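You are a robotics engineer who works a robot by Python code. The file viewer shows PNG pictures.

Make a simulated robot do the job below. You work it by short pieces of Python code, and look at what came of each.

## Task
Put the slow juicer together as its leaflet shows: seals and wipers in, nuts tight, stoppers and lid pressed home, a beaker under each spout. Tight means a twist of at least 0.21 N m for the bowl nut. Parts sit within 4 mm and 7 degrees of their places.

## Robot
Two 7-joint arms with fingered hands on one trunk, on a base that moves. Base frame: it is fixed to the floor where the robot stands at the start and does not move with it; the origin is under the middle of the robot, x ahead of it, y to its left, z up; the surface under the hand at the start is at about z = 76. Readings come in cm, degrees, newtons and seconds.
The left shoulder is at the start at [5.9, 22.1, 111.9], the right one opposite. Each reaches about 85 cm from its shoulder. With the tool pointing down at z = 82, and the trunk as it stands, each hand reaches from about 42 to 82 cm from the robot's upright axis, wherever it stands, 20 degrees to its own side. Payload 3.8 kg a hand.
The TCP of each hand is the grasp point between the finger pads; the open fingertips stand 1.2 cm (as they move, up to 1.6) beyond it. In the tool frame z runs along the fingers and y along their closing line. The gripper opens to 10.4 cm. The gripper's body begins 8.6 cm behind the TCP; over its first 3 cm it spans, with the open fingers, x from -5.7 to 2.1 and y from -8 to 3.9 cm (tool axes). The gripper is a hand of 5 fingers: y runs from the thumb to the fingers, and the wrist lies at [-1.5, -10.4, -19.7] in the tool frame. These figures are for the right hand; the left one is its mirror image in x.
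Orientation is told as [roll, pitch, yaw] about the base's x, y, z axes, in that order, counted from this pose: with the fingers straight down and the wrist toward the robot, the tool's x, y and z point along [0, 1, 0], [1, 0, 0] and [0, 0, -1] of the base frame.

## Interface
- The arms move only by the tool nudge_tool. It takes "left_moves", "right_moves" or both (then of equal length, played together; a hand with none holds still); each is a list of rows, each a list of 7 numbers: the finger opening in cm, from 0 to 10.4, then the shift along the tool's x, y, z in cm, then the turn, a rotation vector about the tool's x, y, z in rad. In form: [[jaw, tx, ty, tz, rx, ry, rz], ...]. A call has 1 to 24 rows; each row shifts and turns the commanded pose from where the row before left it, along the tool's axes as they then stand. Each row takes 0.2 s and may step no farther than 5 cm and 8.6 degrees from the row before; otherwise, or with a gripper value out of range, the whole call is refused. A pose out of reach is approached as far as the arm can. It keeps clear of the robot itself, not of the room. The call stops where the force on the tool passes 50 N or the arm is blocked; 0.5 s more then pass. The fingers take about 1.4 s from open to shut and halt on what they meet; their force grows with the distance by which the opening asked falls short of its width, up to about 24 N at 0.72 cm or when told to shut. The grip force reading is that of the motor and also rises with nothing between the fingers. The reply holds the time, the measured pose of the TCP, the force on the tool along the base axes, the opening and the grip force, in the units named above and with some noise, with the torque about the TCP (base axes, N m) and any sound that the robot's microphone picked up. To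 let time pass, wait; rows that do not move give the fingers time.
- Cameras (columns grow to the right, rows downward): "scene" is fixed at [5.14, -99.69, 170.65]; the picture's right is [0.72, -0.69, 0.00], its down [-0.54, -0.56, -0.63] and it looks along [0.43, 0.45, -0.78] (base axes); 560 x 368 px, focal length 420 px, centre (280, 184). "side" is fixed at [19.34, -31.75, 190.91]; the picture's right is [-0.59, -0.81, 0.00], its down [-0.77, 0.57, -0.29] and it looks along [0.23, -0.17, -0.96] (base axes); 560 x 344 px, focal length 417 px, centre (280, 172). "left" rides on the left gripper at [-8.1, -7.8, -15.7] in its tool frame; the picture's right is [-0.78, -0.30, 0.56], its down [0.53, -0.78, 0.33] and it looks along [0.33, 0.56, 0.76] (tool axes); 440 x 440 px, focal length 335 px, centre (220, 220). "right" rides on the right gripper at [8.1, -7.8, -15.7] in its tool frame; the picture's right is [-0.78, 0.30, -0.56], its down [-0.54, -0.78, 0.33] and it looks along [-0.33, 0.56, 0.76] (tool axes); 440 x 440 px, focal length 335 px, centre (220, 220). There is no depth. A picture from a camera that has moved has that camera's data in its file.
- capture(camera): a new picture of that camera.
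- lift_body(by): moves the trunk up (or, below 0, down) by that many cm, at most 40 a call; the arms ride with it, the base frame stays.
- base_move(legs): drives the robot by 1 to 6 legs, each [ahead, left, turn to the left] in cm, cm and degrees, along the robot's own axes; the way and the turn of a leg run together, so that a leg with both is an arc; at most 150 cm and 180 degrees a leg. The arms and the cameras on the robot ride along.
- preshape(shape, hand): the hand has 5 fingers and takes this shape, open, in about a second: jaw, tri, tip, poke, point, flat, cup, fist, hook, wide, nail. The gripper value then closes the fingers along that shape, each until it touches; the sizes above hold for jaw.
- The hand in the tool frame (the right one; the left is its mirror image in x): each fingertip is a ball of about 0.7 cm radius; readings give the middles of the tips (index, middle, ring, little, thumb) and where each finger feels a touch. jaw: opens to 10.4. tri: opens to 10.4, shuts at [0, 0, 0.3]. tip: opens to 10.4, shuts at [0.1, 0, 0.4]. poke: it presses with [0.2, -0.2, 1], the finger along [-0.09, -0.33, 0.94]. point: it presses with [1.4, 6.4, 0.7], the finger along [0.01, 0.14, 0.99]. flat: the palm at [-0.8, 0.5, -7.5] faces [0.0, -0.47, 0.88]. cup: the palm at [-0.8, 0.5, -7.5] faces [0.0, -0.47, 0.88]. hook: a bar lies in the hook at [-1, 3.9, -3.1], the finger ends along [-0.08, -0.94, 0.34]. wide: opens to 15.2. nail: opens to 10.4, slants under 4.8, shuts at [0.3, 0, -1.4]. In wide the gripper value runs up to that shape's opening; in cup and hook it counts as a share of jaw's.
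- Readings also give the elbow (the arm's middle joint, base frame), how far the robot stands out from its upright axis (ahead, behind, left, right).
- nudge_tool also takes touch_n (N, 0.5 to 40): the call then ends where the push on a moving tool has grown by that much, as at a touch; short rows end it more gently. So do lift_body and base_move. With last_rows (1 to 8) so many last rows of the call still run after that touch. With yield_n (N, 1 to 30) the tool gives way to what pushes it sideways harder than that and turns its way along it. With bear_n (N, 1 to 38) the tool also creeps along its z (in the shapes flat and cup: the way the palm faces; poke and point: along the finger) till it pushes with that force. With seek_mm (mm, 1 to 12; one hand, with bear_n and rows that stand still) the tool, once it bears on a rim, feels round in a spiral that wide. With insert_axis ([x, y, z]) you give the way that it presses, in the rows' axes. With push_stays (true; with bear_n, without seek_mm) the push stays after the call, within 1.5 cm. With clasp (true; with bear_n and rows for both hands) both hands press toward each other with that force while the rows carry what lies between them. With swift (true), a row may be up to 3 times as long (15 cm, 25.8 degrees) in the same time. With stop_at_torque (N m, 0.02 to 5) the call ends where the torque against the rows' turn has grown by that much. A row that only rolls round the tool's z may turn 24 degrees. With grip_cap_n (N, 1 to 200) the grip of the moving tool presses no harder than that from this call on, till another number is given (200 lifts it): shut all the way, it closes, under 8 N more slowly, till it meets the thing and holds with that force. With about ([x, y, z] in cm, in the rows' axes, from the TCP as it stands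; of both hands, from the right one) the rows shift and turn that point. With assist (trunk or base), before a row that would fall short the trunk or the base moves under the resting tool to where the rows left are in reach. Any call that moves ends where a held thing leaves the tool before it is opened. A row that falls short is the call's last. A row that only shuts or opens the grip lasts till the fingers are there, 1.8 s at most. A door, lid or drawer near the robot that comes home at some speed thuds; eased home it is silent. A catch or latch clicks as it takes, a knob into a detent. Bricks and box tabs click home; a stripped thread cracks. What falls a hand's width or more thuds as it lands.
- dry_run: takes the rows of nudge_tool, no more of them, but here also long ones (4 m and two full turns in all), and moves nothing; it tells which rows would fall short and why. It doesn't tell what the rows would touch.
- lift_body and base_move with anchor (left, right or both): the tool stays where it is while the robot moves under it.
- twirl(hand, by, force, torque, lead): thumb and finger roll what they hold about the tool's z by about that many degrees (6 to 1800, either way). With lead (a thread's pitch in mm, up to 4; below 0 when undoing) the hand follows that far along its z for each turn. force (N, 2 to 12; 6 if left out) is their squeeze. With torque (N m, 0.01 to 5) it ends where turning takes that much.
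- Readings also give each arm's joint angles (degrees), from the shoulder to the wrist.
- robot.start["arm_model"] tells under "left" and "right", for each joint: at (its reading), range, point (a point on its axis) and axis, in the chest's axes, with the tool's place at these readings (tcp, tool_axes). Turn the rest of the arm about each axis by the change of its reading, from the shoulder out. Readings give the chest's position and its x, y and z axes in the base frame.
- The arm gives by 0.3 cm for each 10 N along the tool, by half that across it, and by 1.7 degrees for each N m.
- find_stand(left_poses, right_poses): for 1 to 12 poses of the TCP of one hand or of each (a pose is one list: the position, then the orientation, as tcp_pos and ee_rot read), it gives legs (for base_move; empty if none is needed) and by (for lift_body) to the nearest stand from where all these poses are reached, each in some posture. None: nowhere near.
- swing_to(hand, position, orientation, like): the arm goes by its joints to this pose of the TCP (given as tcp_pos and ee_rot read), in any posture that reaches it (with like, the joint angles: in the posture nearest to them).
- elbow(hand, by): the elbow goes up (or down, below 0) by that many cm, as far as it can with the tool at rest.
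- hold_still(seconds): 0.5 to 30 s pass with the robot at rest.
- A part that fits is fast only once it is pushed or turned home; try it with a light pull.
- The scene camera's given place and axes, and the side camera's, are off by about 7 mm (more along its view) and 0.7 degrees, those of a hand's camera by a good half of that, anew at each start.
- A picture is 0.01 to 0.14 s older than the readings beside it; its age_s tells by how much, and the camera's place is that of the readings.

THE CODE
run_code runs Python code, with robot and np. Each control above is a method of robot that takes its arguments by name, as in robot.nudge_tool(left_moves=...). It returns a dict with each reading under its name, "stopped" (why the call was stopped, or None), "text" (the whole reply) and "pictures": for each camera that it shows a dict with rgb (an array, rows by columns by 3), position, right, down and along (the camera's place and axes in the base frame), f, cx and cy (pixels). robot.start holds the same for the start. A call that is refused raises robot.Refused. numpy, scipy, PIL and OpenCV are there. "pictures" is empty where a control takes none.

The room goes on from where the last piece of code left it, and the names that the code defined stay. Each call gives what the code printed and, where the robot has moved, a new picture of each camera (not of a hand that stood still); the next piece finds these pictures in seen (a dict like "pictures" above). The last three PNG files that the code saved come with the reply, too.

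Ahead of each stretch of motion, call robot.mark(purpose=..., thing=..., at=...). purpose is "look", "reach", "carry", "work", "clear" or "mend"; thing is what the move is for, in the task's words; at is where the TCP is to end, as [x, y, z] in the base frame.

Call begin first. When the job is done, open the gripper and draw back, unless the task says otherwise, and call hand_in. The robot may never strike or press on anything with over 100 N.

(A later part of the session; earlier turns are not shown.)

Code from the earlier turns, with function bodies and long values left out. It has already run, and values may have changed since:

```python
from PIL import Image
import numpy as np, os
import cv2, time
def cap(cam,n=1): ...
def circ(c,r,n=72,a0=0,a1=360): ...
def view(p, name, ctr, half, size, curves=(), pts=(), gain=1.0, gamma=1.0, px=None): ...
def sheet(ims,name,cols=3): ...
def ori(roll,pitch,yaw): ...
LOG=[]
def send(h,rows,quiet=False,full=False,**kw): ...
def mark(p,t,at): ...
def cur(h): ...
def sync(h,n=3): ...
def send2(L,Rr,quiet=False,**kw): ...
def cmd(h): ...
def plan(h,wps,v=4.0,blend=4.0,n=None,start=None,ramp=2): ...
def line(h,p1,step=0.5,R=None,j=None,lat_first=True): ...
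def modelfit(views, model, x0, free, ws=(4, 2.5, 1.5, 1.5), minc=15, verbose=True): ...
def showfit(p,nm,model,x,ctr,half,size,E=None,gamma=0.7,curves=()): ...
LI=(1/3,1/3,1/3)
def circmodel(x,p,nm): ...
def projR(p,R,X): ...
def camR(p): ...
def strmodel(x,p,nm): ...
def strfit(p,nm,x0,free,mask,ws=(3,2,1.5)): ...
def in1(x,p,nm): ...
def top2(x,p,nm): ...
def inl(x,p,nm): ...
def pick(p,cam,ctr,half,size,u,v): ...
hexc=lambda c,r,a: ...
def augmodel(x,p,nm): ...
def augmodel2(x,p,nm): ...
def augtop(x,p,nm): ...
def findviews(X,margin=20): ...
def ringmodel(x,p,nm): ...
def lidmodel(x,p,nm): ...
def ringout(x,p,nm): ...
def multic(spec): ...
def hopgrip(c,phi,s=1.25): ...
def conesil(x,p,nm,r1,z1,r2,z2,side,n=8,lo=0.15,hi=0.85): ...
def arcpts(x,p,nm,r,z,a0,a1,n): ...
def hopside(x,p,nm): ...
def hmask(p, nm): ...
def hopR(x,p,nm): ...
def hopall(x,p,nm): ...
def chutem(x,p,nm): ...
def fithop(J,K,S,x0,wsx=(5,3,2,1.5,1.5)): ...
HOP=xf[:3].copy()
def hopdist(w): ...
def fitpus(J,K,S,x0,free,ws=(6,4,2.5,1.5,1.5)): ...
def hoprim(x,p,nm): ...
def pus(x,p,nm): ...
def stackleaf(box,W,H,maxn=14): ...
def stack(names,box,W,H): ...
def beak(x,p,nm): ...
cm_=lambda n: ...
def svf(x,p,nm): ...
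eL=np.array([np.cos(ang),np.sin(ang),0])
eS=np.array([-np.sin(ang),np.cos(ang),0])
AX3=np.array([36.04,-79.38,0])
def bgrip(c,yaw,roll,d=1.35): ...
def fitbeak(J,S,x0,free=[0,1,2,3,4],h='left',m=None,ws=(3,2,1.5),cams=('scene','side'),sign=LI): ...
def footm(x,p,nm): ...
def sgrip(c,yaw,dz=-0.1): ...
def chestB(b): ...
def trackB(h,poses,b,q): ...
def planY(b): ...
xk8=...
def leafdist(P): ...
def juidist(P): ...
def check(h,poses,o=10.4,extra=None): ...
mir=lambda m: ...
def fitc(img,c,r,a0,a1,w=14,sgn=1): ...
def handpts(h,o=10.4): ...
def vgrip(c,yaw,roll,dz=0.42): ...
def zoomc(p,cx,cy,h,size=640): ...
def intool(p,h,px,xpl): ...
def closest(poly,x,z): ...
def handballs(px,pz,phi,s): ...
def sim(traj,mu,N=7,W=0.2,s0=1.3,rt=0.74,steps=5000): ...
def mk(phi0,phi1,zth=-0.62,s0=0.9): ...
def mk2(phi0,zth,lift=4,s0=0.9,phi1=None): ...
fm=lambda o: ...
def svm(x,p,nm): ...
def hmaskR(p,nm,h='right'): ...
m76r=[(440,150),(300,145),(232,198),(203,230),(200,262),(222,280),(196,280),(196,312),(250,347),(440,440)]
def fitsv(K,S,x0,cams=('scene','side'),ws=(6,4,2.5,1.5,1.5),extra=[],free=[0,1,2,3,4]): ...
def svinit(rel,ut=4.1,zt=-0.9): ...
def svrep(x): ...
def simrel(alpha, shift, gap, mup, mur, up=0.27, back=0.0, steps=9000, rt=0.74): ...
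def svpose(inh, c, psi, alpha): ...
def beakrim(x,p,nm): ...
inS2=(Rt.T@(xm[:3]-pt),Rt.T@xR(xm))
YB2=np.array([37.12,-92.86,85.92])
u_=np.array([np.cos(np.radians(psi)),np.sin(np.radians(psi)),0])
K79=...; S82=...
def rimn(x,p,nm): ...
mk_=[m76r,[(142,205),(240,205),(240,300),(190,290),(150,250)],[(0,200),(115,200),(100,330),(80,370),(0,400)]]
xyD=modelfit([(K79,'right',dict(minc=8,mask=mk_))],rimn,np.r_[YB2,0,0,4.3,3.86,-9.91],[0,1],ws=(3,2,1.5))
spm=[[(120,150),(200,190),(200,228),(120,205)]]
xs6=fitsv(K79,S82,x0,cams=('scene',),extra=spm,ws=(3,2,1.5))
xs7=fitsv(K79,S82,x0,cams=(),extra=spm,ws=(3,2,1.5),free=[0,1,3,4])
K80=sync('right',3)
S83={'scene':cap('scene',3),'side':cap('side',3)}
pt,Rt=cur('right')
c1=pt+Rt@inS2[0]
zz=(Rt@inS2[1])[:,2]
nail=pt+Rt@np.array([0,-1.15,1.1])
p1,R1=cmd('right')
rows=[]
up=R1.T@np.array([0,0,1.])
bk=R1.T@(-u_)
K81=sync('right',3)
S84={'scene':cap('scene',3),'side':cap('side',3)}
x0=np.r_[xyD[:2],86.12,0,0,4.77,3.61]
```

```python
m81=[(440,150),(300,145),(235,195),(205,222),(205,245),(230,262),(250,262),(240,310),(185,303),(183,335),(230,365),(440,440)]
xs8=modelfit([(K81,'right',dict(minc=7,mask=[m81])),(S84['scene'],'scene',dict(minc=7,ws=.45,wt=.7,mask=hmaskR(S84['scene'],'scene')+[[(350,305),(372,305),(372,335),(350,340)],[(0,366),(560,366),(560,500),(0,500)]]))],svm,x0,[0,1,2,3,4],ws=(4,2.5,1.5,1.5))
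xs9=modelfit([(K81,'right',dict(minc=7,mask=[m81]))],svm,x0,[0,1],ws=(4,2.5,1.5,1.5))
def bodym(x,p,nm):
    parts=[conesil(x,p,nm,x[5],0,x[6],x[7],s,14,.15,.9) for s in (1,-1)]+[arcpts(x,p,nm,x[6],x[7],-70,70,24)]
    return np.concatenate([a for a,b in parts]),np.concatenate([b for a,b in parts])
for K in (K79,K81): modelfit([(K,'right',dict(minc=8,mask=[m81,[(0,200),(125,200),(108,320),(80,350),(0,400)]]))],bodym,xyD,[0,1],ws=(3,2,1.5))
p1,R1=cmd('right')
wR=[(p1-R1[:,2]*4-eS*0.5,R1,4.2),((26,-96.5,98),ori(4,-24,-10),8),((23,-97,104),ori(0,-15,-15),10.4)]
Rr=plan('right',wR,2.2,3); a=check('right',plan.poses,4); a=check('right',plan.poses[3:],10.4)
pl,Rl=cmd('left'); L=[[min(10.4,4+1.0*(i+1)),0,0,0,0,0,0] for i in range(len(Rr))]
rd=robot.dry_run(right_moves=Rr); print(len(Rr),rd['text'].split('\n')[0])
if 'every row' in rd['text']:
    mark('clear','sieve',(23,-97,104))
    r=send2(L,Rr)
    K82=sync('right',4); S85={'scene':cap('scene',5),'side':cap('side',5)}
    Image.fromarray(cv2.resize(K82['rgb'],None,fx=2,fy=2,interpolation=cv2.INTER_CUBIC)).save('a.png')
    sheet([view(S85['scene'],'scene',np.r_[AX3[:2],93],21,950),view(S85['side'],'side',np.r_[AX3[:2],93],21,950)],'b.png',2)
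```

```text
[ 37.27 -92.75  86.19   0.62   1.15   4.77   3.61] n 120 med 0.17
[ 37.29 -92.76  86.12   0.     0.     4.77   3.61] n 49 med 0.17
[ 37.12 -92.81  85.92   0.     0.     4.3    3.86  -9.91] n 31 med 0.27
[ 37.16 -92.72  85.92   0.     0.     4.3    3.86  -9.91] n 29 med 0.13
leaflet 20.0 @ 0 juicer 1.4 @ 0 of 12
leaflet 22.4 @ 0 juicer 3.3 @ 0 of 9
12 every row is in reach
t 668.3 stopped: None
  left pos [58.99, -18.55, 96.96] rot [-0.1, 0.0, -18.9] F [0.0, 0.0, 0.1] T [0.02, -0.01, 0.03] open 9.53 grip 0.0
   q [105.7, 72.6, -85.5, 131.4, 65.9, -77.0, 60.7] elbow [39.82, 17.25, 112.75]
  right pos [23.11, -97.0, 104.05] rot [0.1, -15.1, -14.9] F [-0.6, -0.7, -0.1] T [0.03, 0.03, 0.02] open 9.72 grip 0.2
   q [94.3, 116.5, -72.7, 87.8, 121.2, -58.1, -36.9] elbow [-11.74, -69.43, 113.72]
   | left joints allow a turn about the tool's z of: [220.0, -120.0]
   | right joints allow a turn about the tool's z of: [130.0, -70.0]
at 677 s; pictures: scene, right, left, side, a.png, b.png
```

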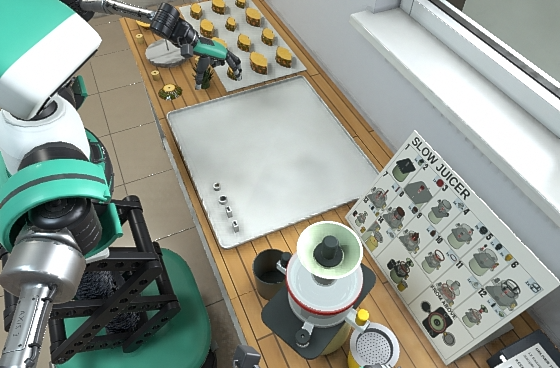

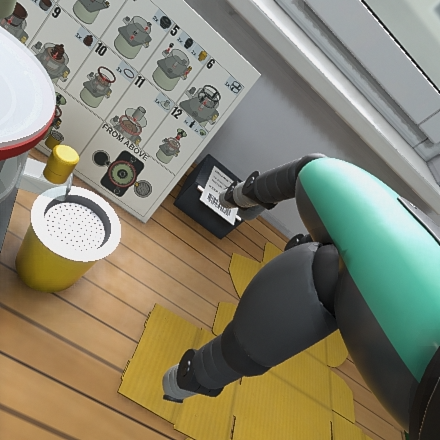

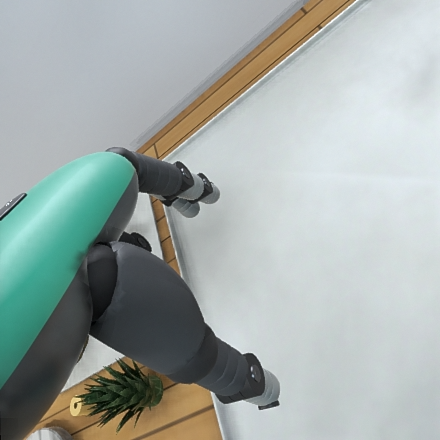

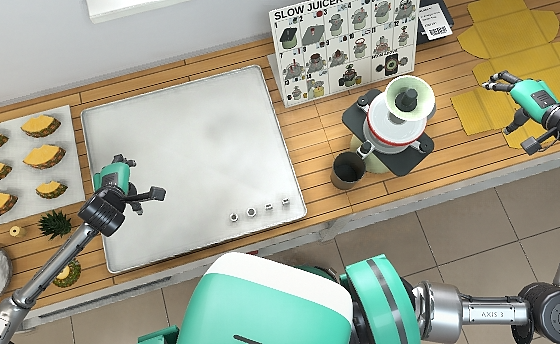

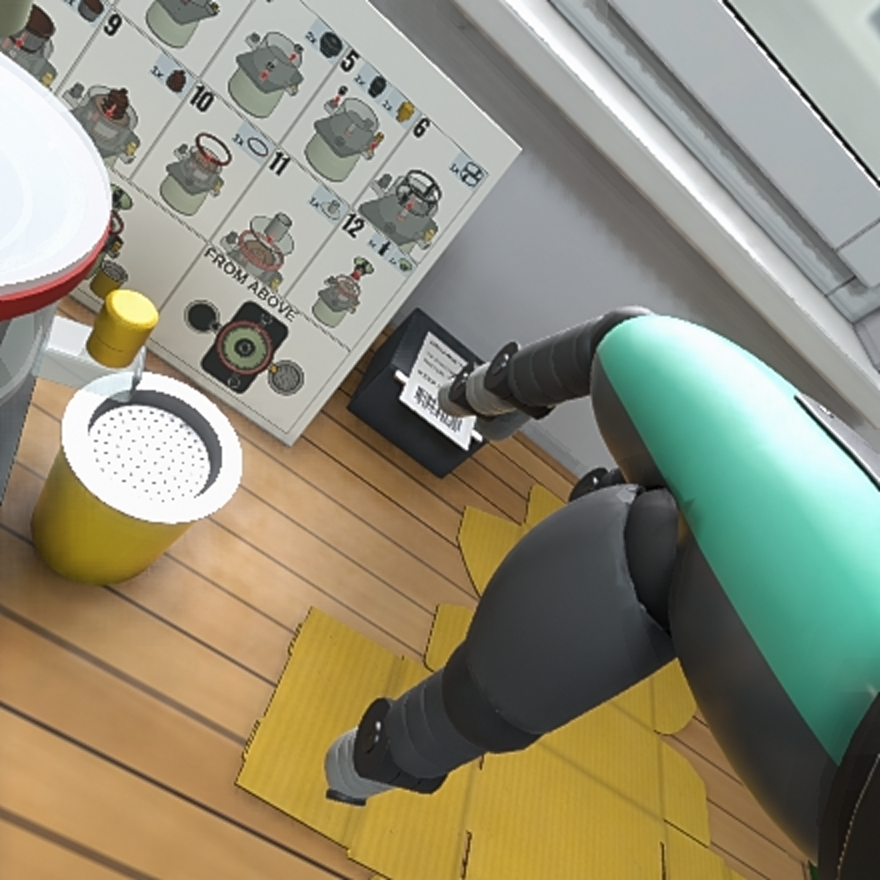

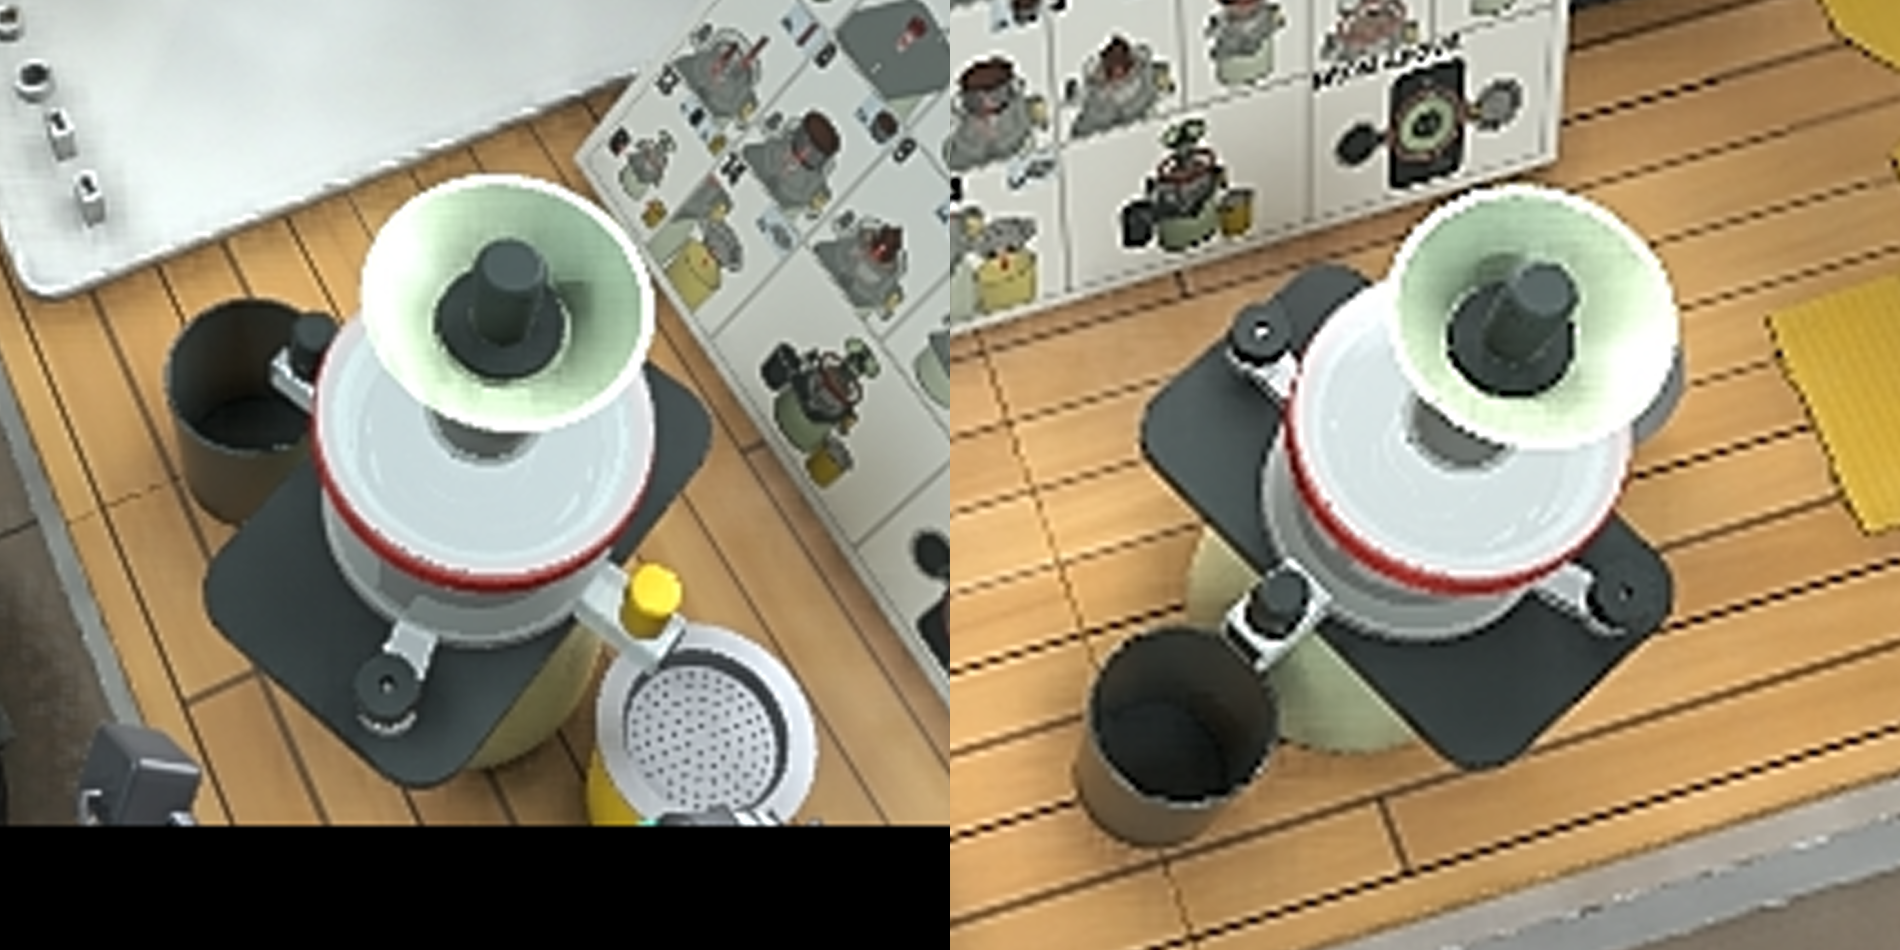

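```python
SVv=lambda **o:[(S85[k],k,dict(ws=.5,minc=8,**o)) for k in('scene','side')]
print('hopper'); _=modelfit(SVv(),lambda x,p,nm:arcpts(x,p,nm,x[5],0,0,355,60),np.r_[HOP,0,0,5.5],[0,1,2,3,4],ws=(3,2,1.5))
print('black beaker'); xb_=modelfit(SVv(sign=LI),beak,xk8,[0,1],ws=(3,2,1.5))
print('sieve'); xv_=modelfit([(K82,'right',dict(minc=8,mask=[[(40,140),(85,140),(80,200),(20,200)]])),(S85['scene'],'scene',dict(ws=.5,minc=8,mask=[[(350,305),(372,305),(372,335),(350,340)],[(0,362),(560,362),(560,500),(0,500)]]))],svm,xs9,[0,1,2,3,4],ws=(3,2,1.5))
print('yellow beaker'); xy_f=modelfit([(K82,'right',dict(minc=8))],bodym,xyD,[0,1],ws=(3,2,1.5))
for nm,x in(('black',xb_),('yellow',xy_f),('sieve',xv_)):
    d=np.r_[x[:2],0]-AX3; print(nm,'along spout',round(abs(d@eS),2),'across',round(d@eL,2))
s0=robot.start['pictures']
top_=np.hstack([s0['scene']['rgb'],S85['scene']['rgb']]); bot=np.hstack([s0['side']['rgb'],S85['side']['rgb']])
Image.fromarray(cv2.resize(np.vstack([top_,bot]),None,fx=1.7,fy=1.7,interpolation=cv2.INTER_CUBIC)).save('a.png')
print(max((np.linalg.norm(l[h+'_wrist_force']),l['t']) for l in LOG for h in('left','right') if h+'_wrist_force' in l))
```

```text
hopper
[ 35.98 -79.38 108.63  -0.14  -0.88   5.5 ] n 116 med 0.14
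black beaker
[ 34.73 -66.14  85.92   0.     0.     4.35   3.86  -9.91] n 115 med 0.23
sieve
[ 37.25 -92.79  86.14  -0.19   0.55   4.77   3.61] n 152 med 0.24
yellow beaker
[ 37.07 -92.74  85.92   0.     0.     4.3    3.86  -9.91] n 43 med 0.17
black along spout 13.3 across -0.13
yellow along spout 13.4 across -0.16
sieve along spout 13.46 across 0.01
(np.float64(22.448385242595958), 310.4)
at 677 s; pictures: a.png
```

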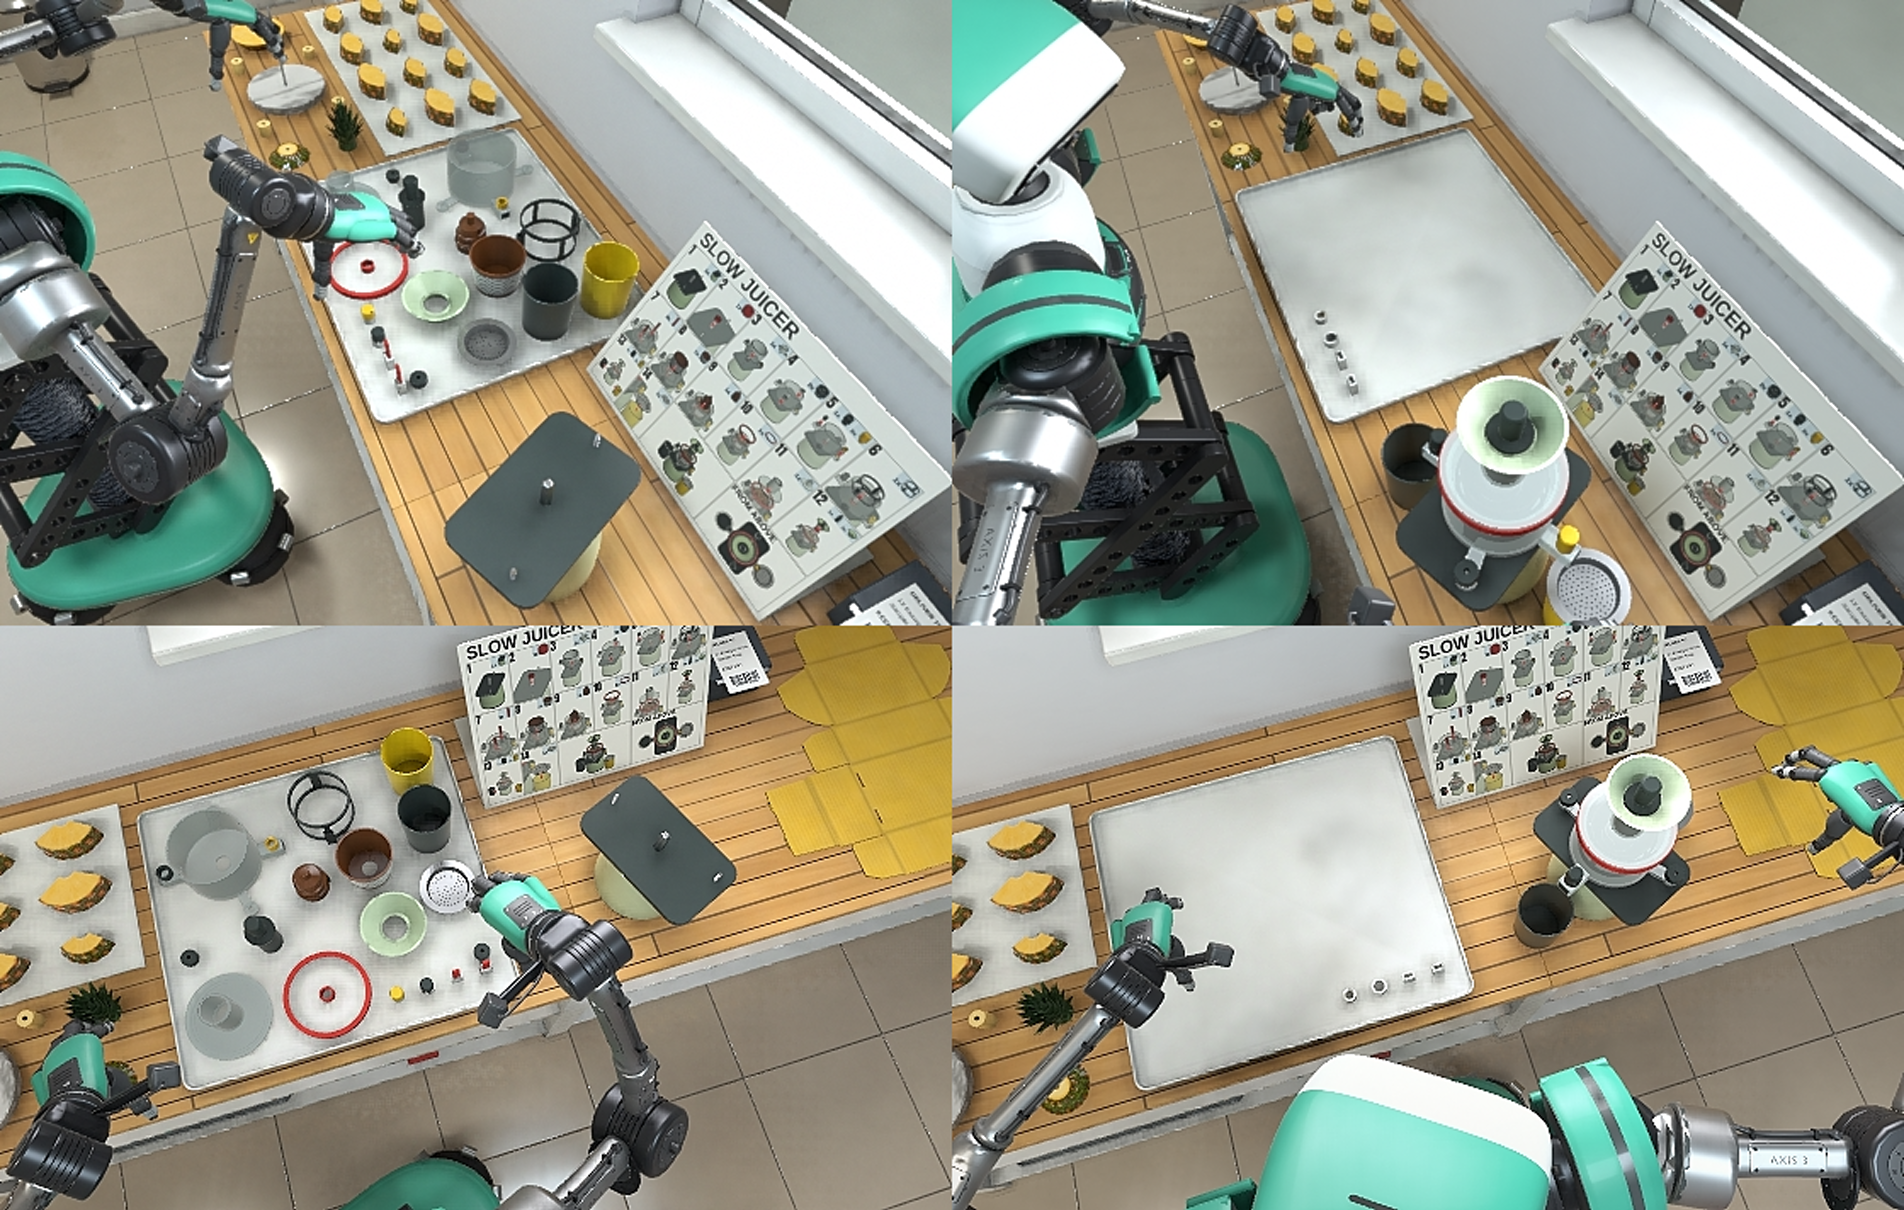

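Request:
hand_in()

```text
Handed in.
```

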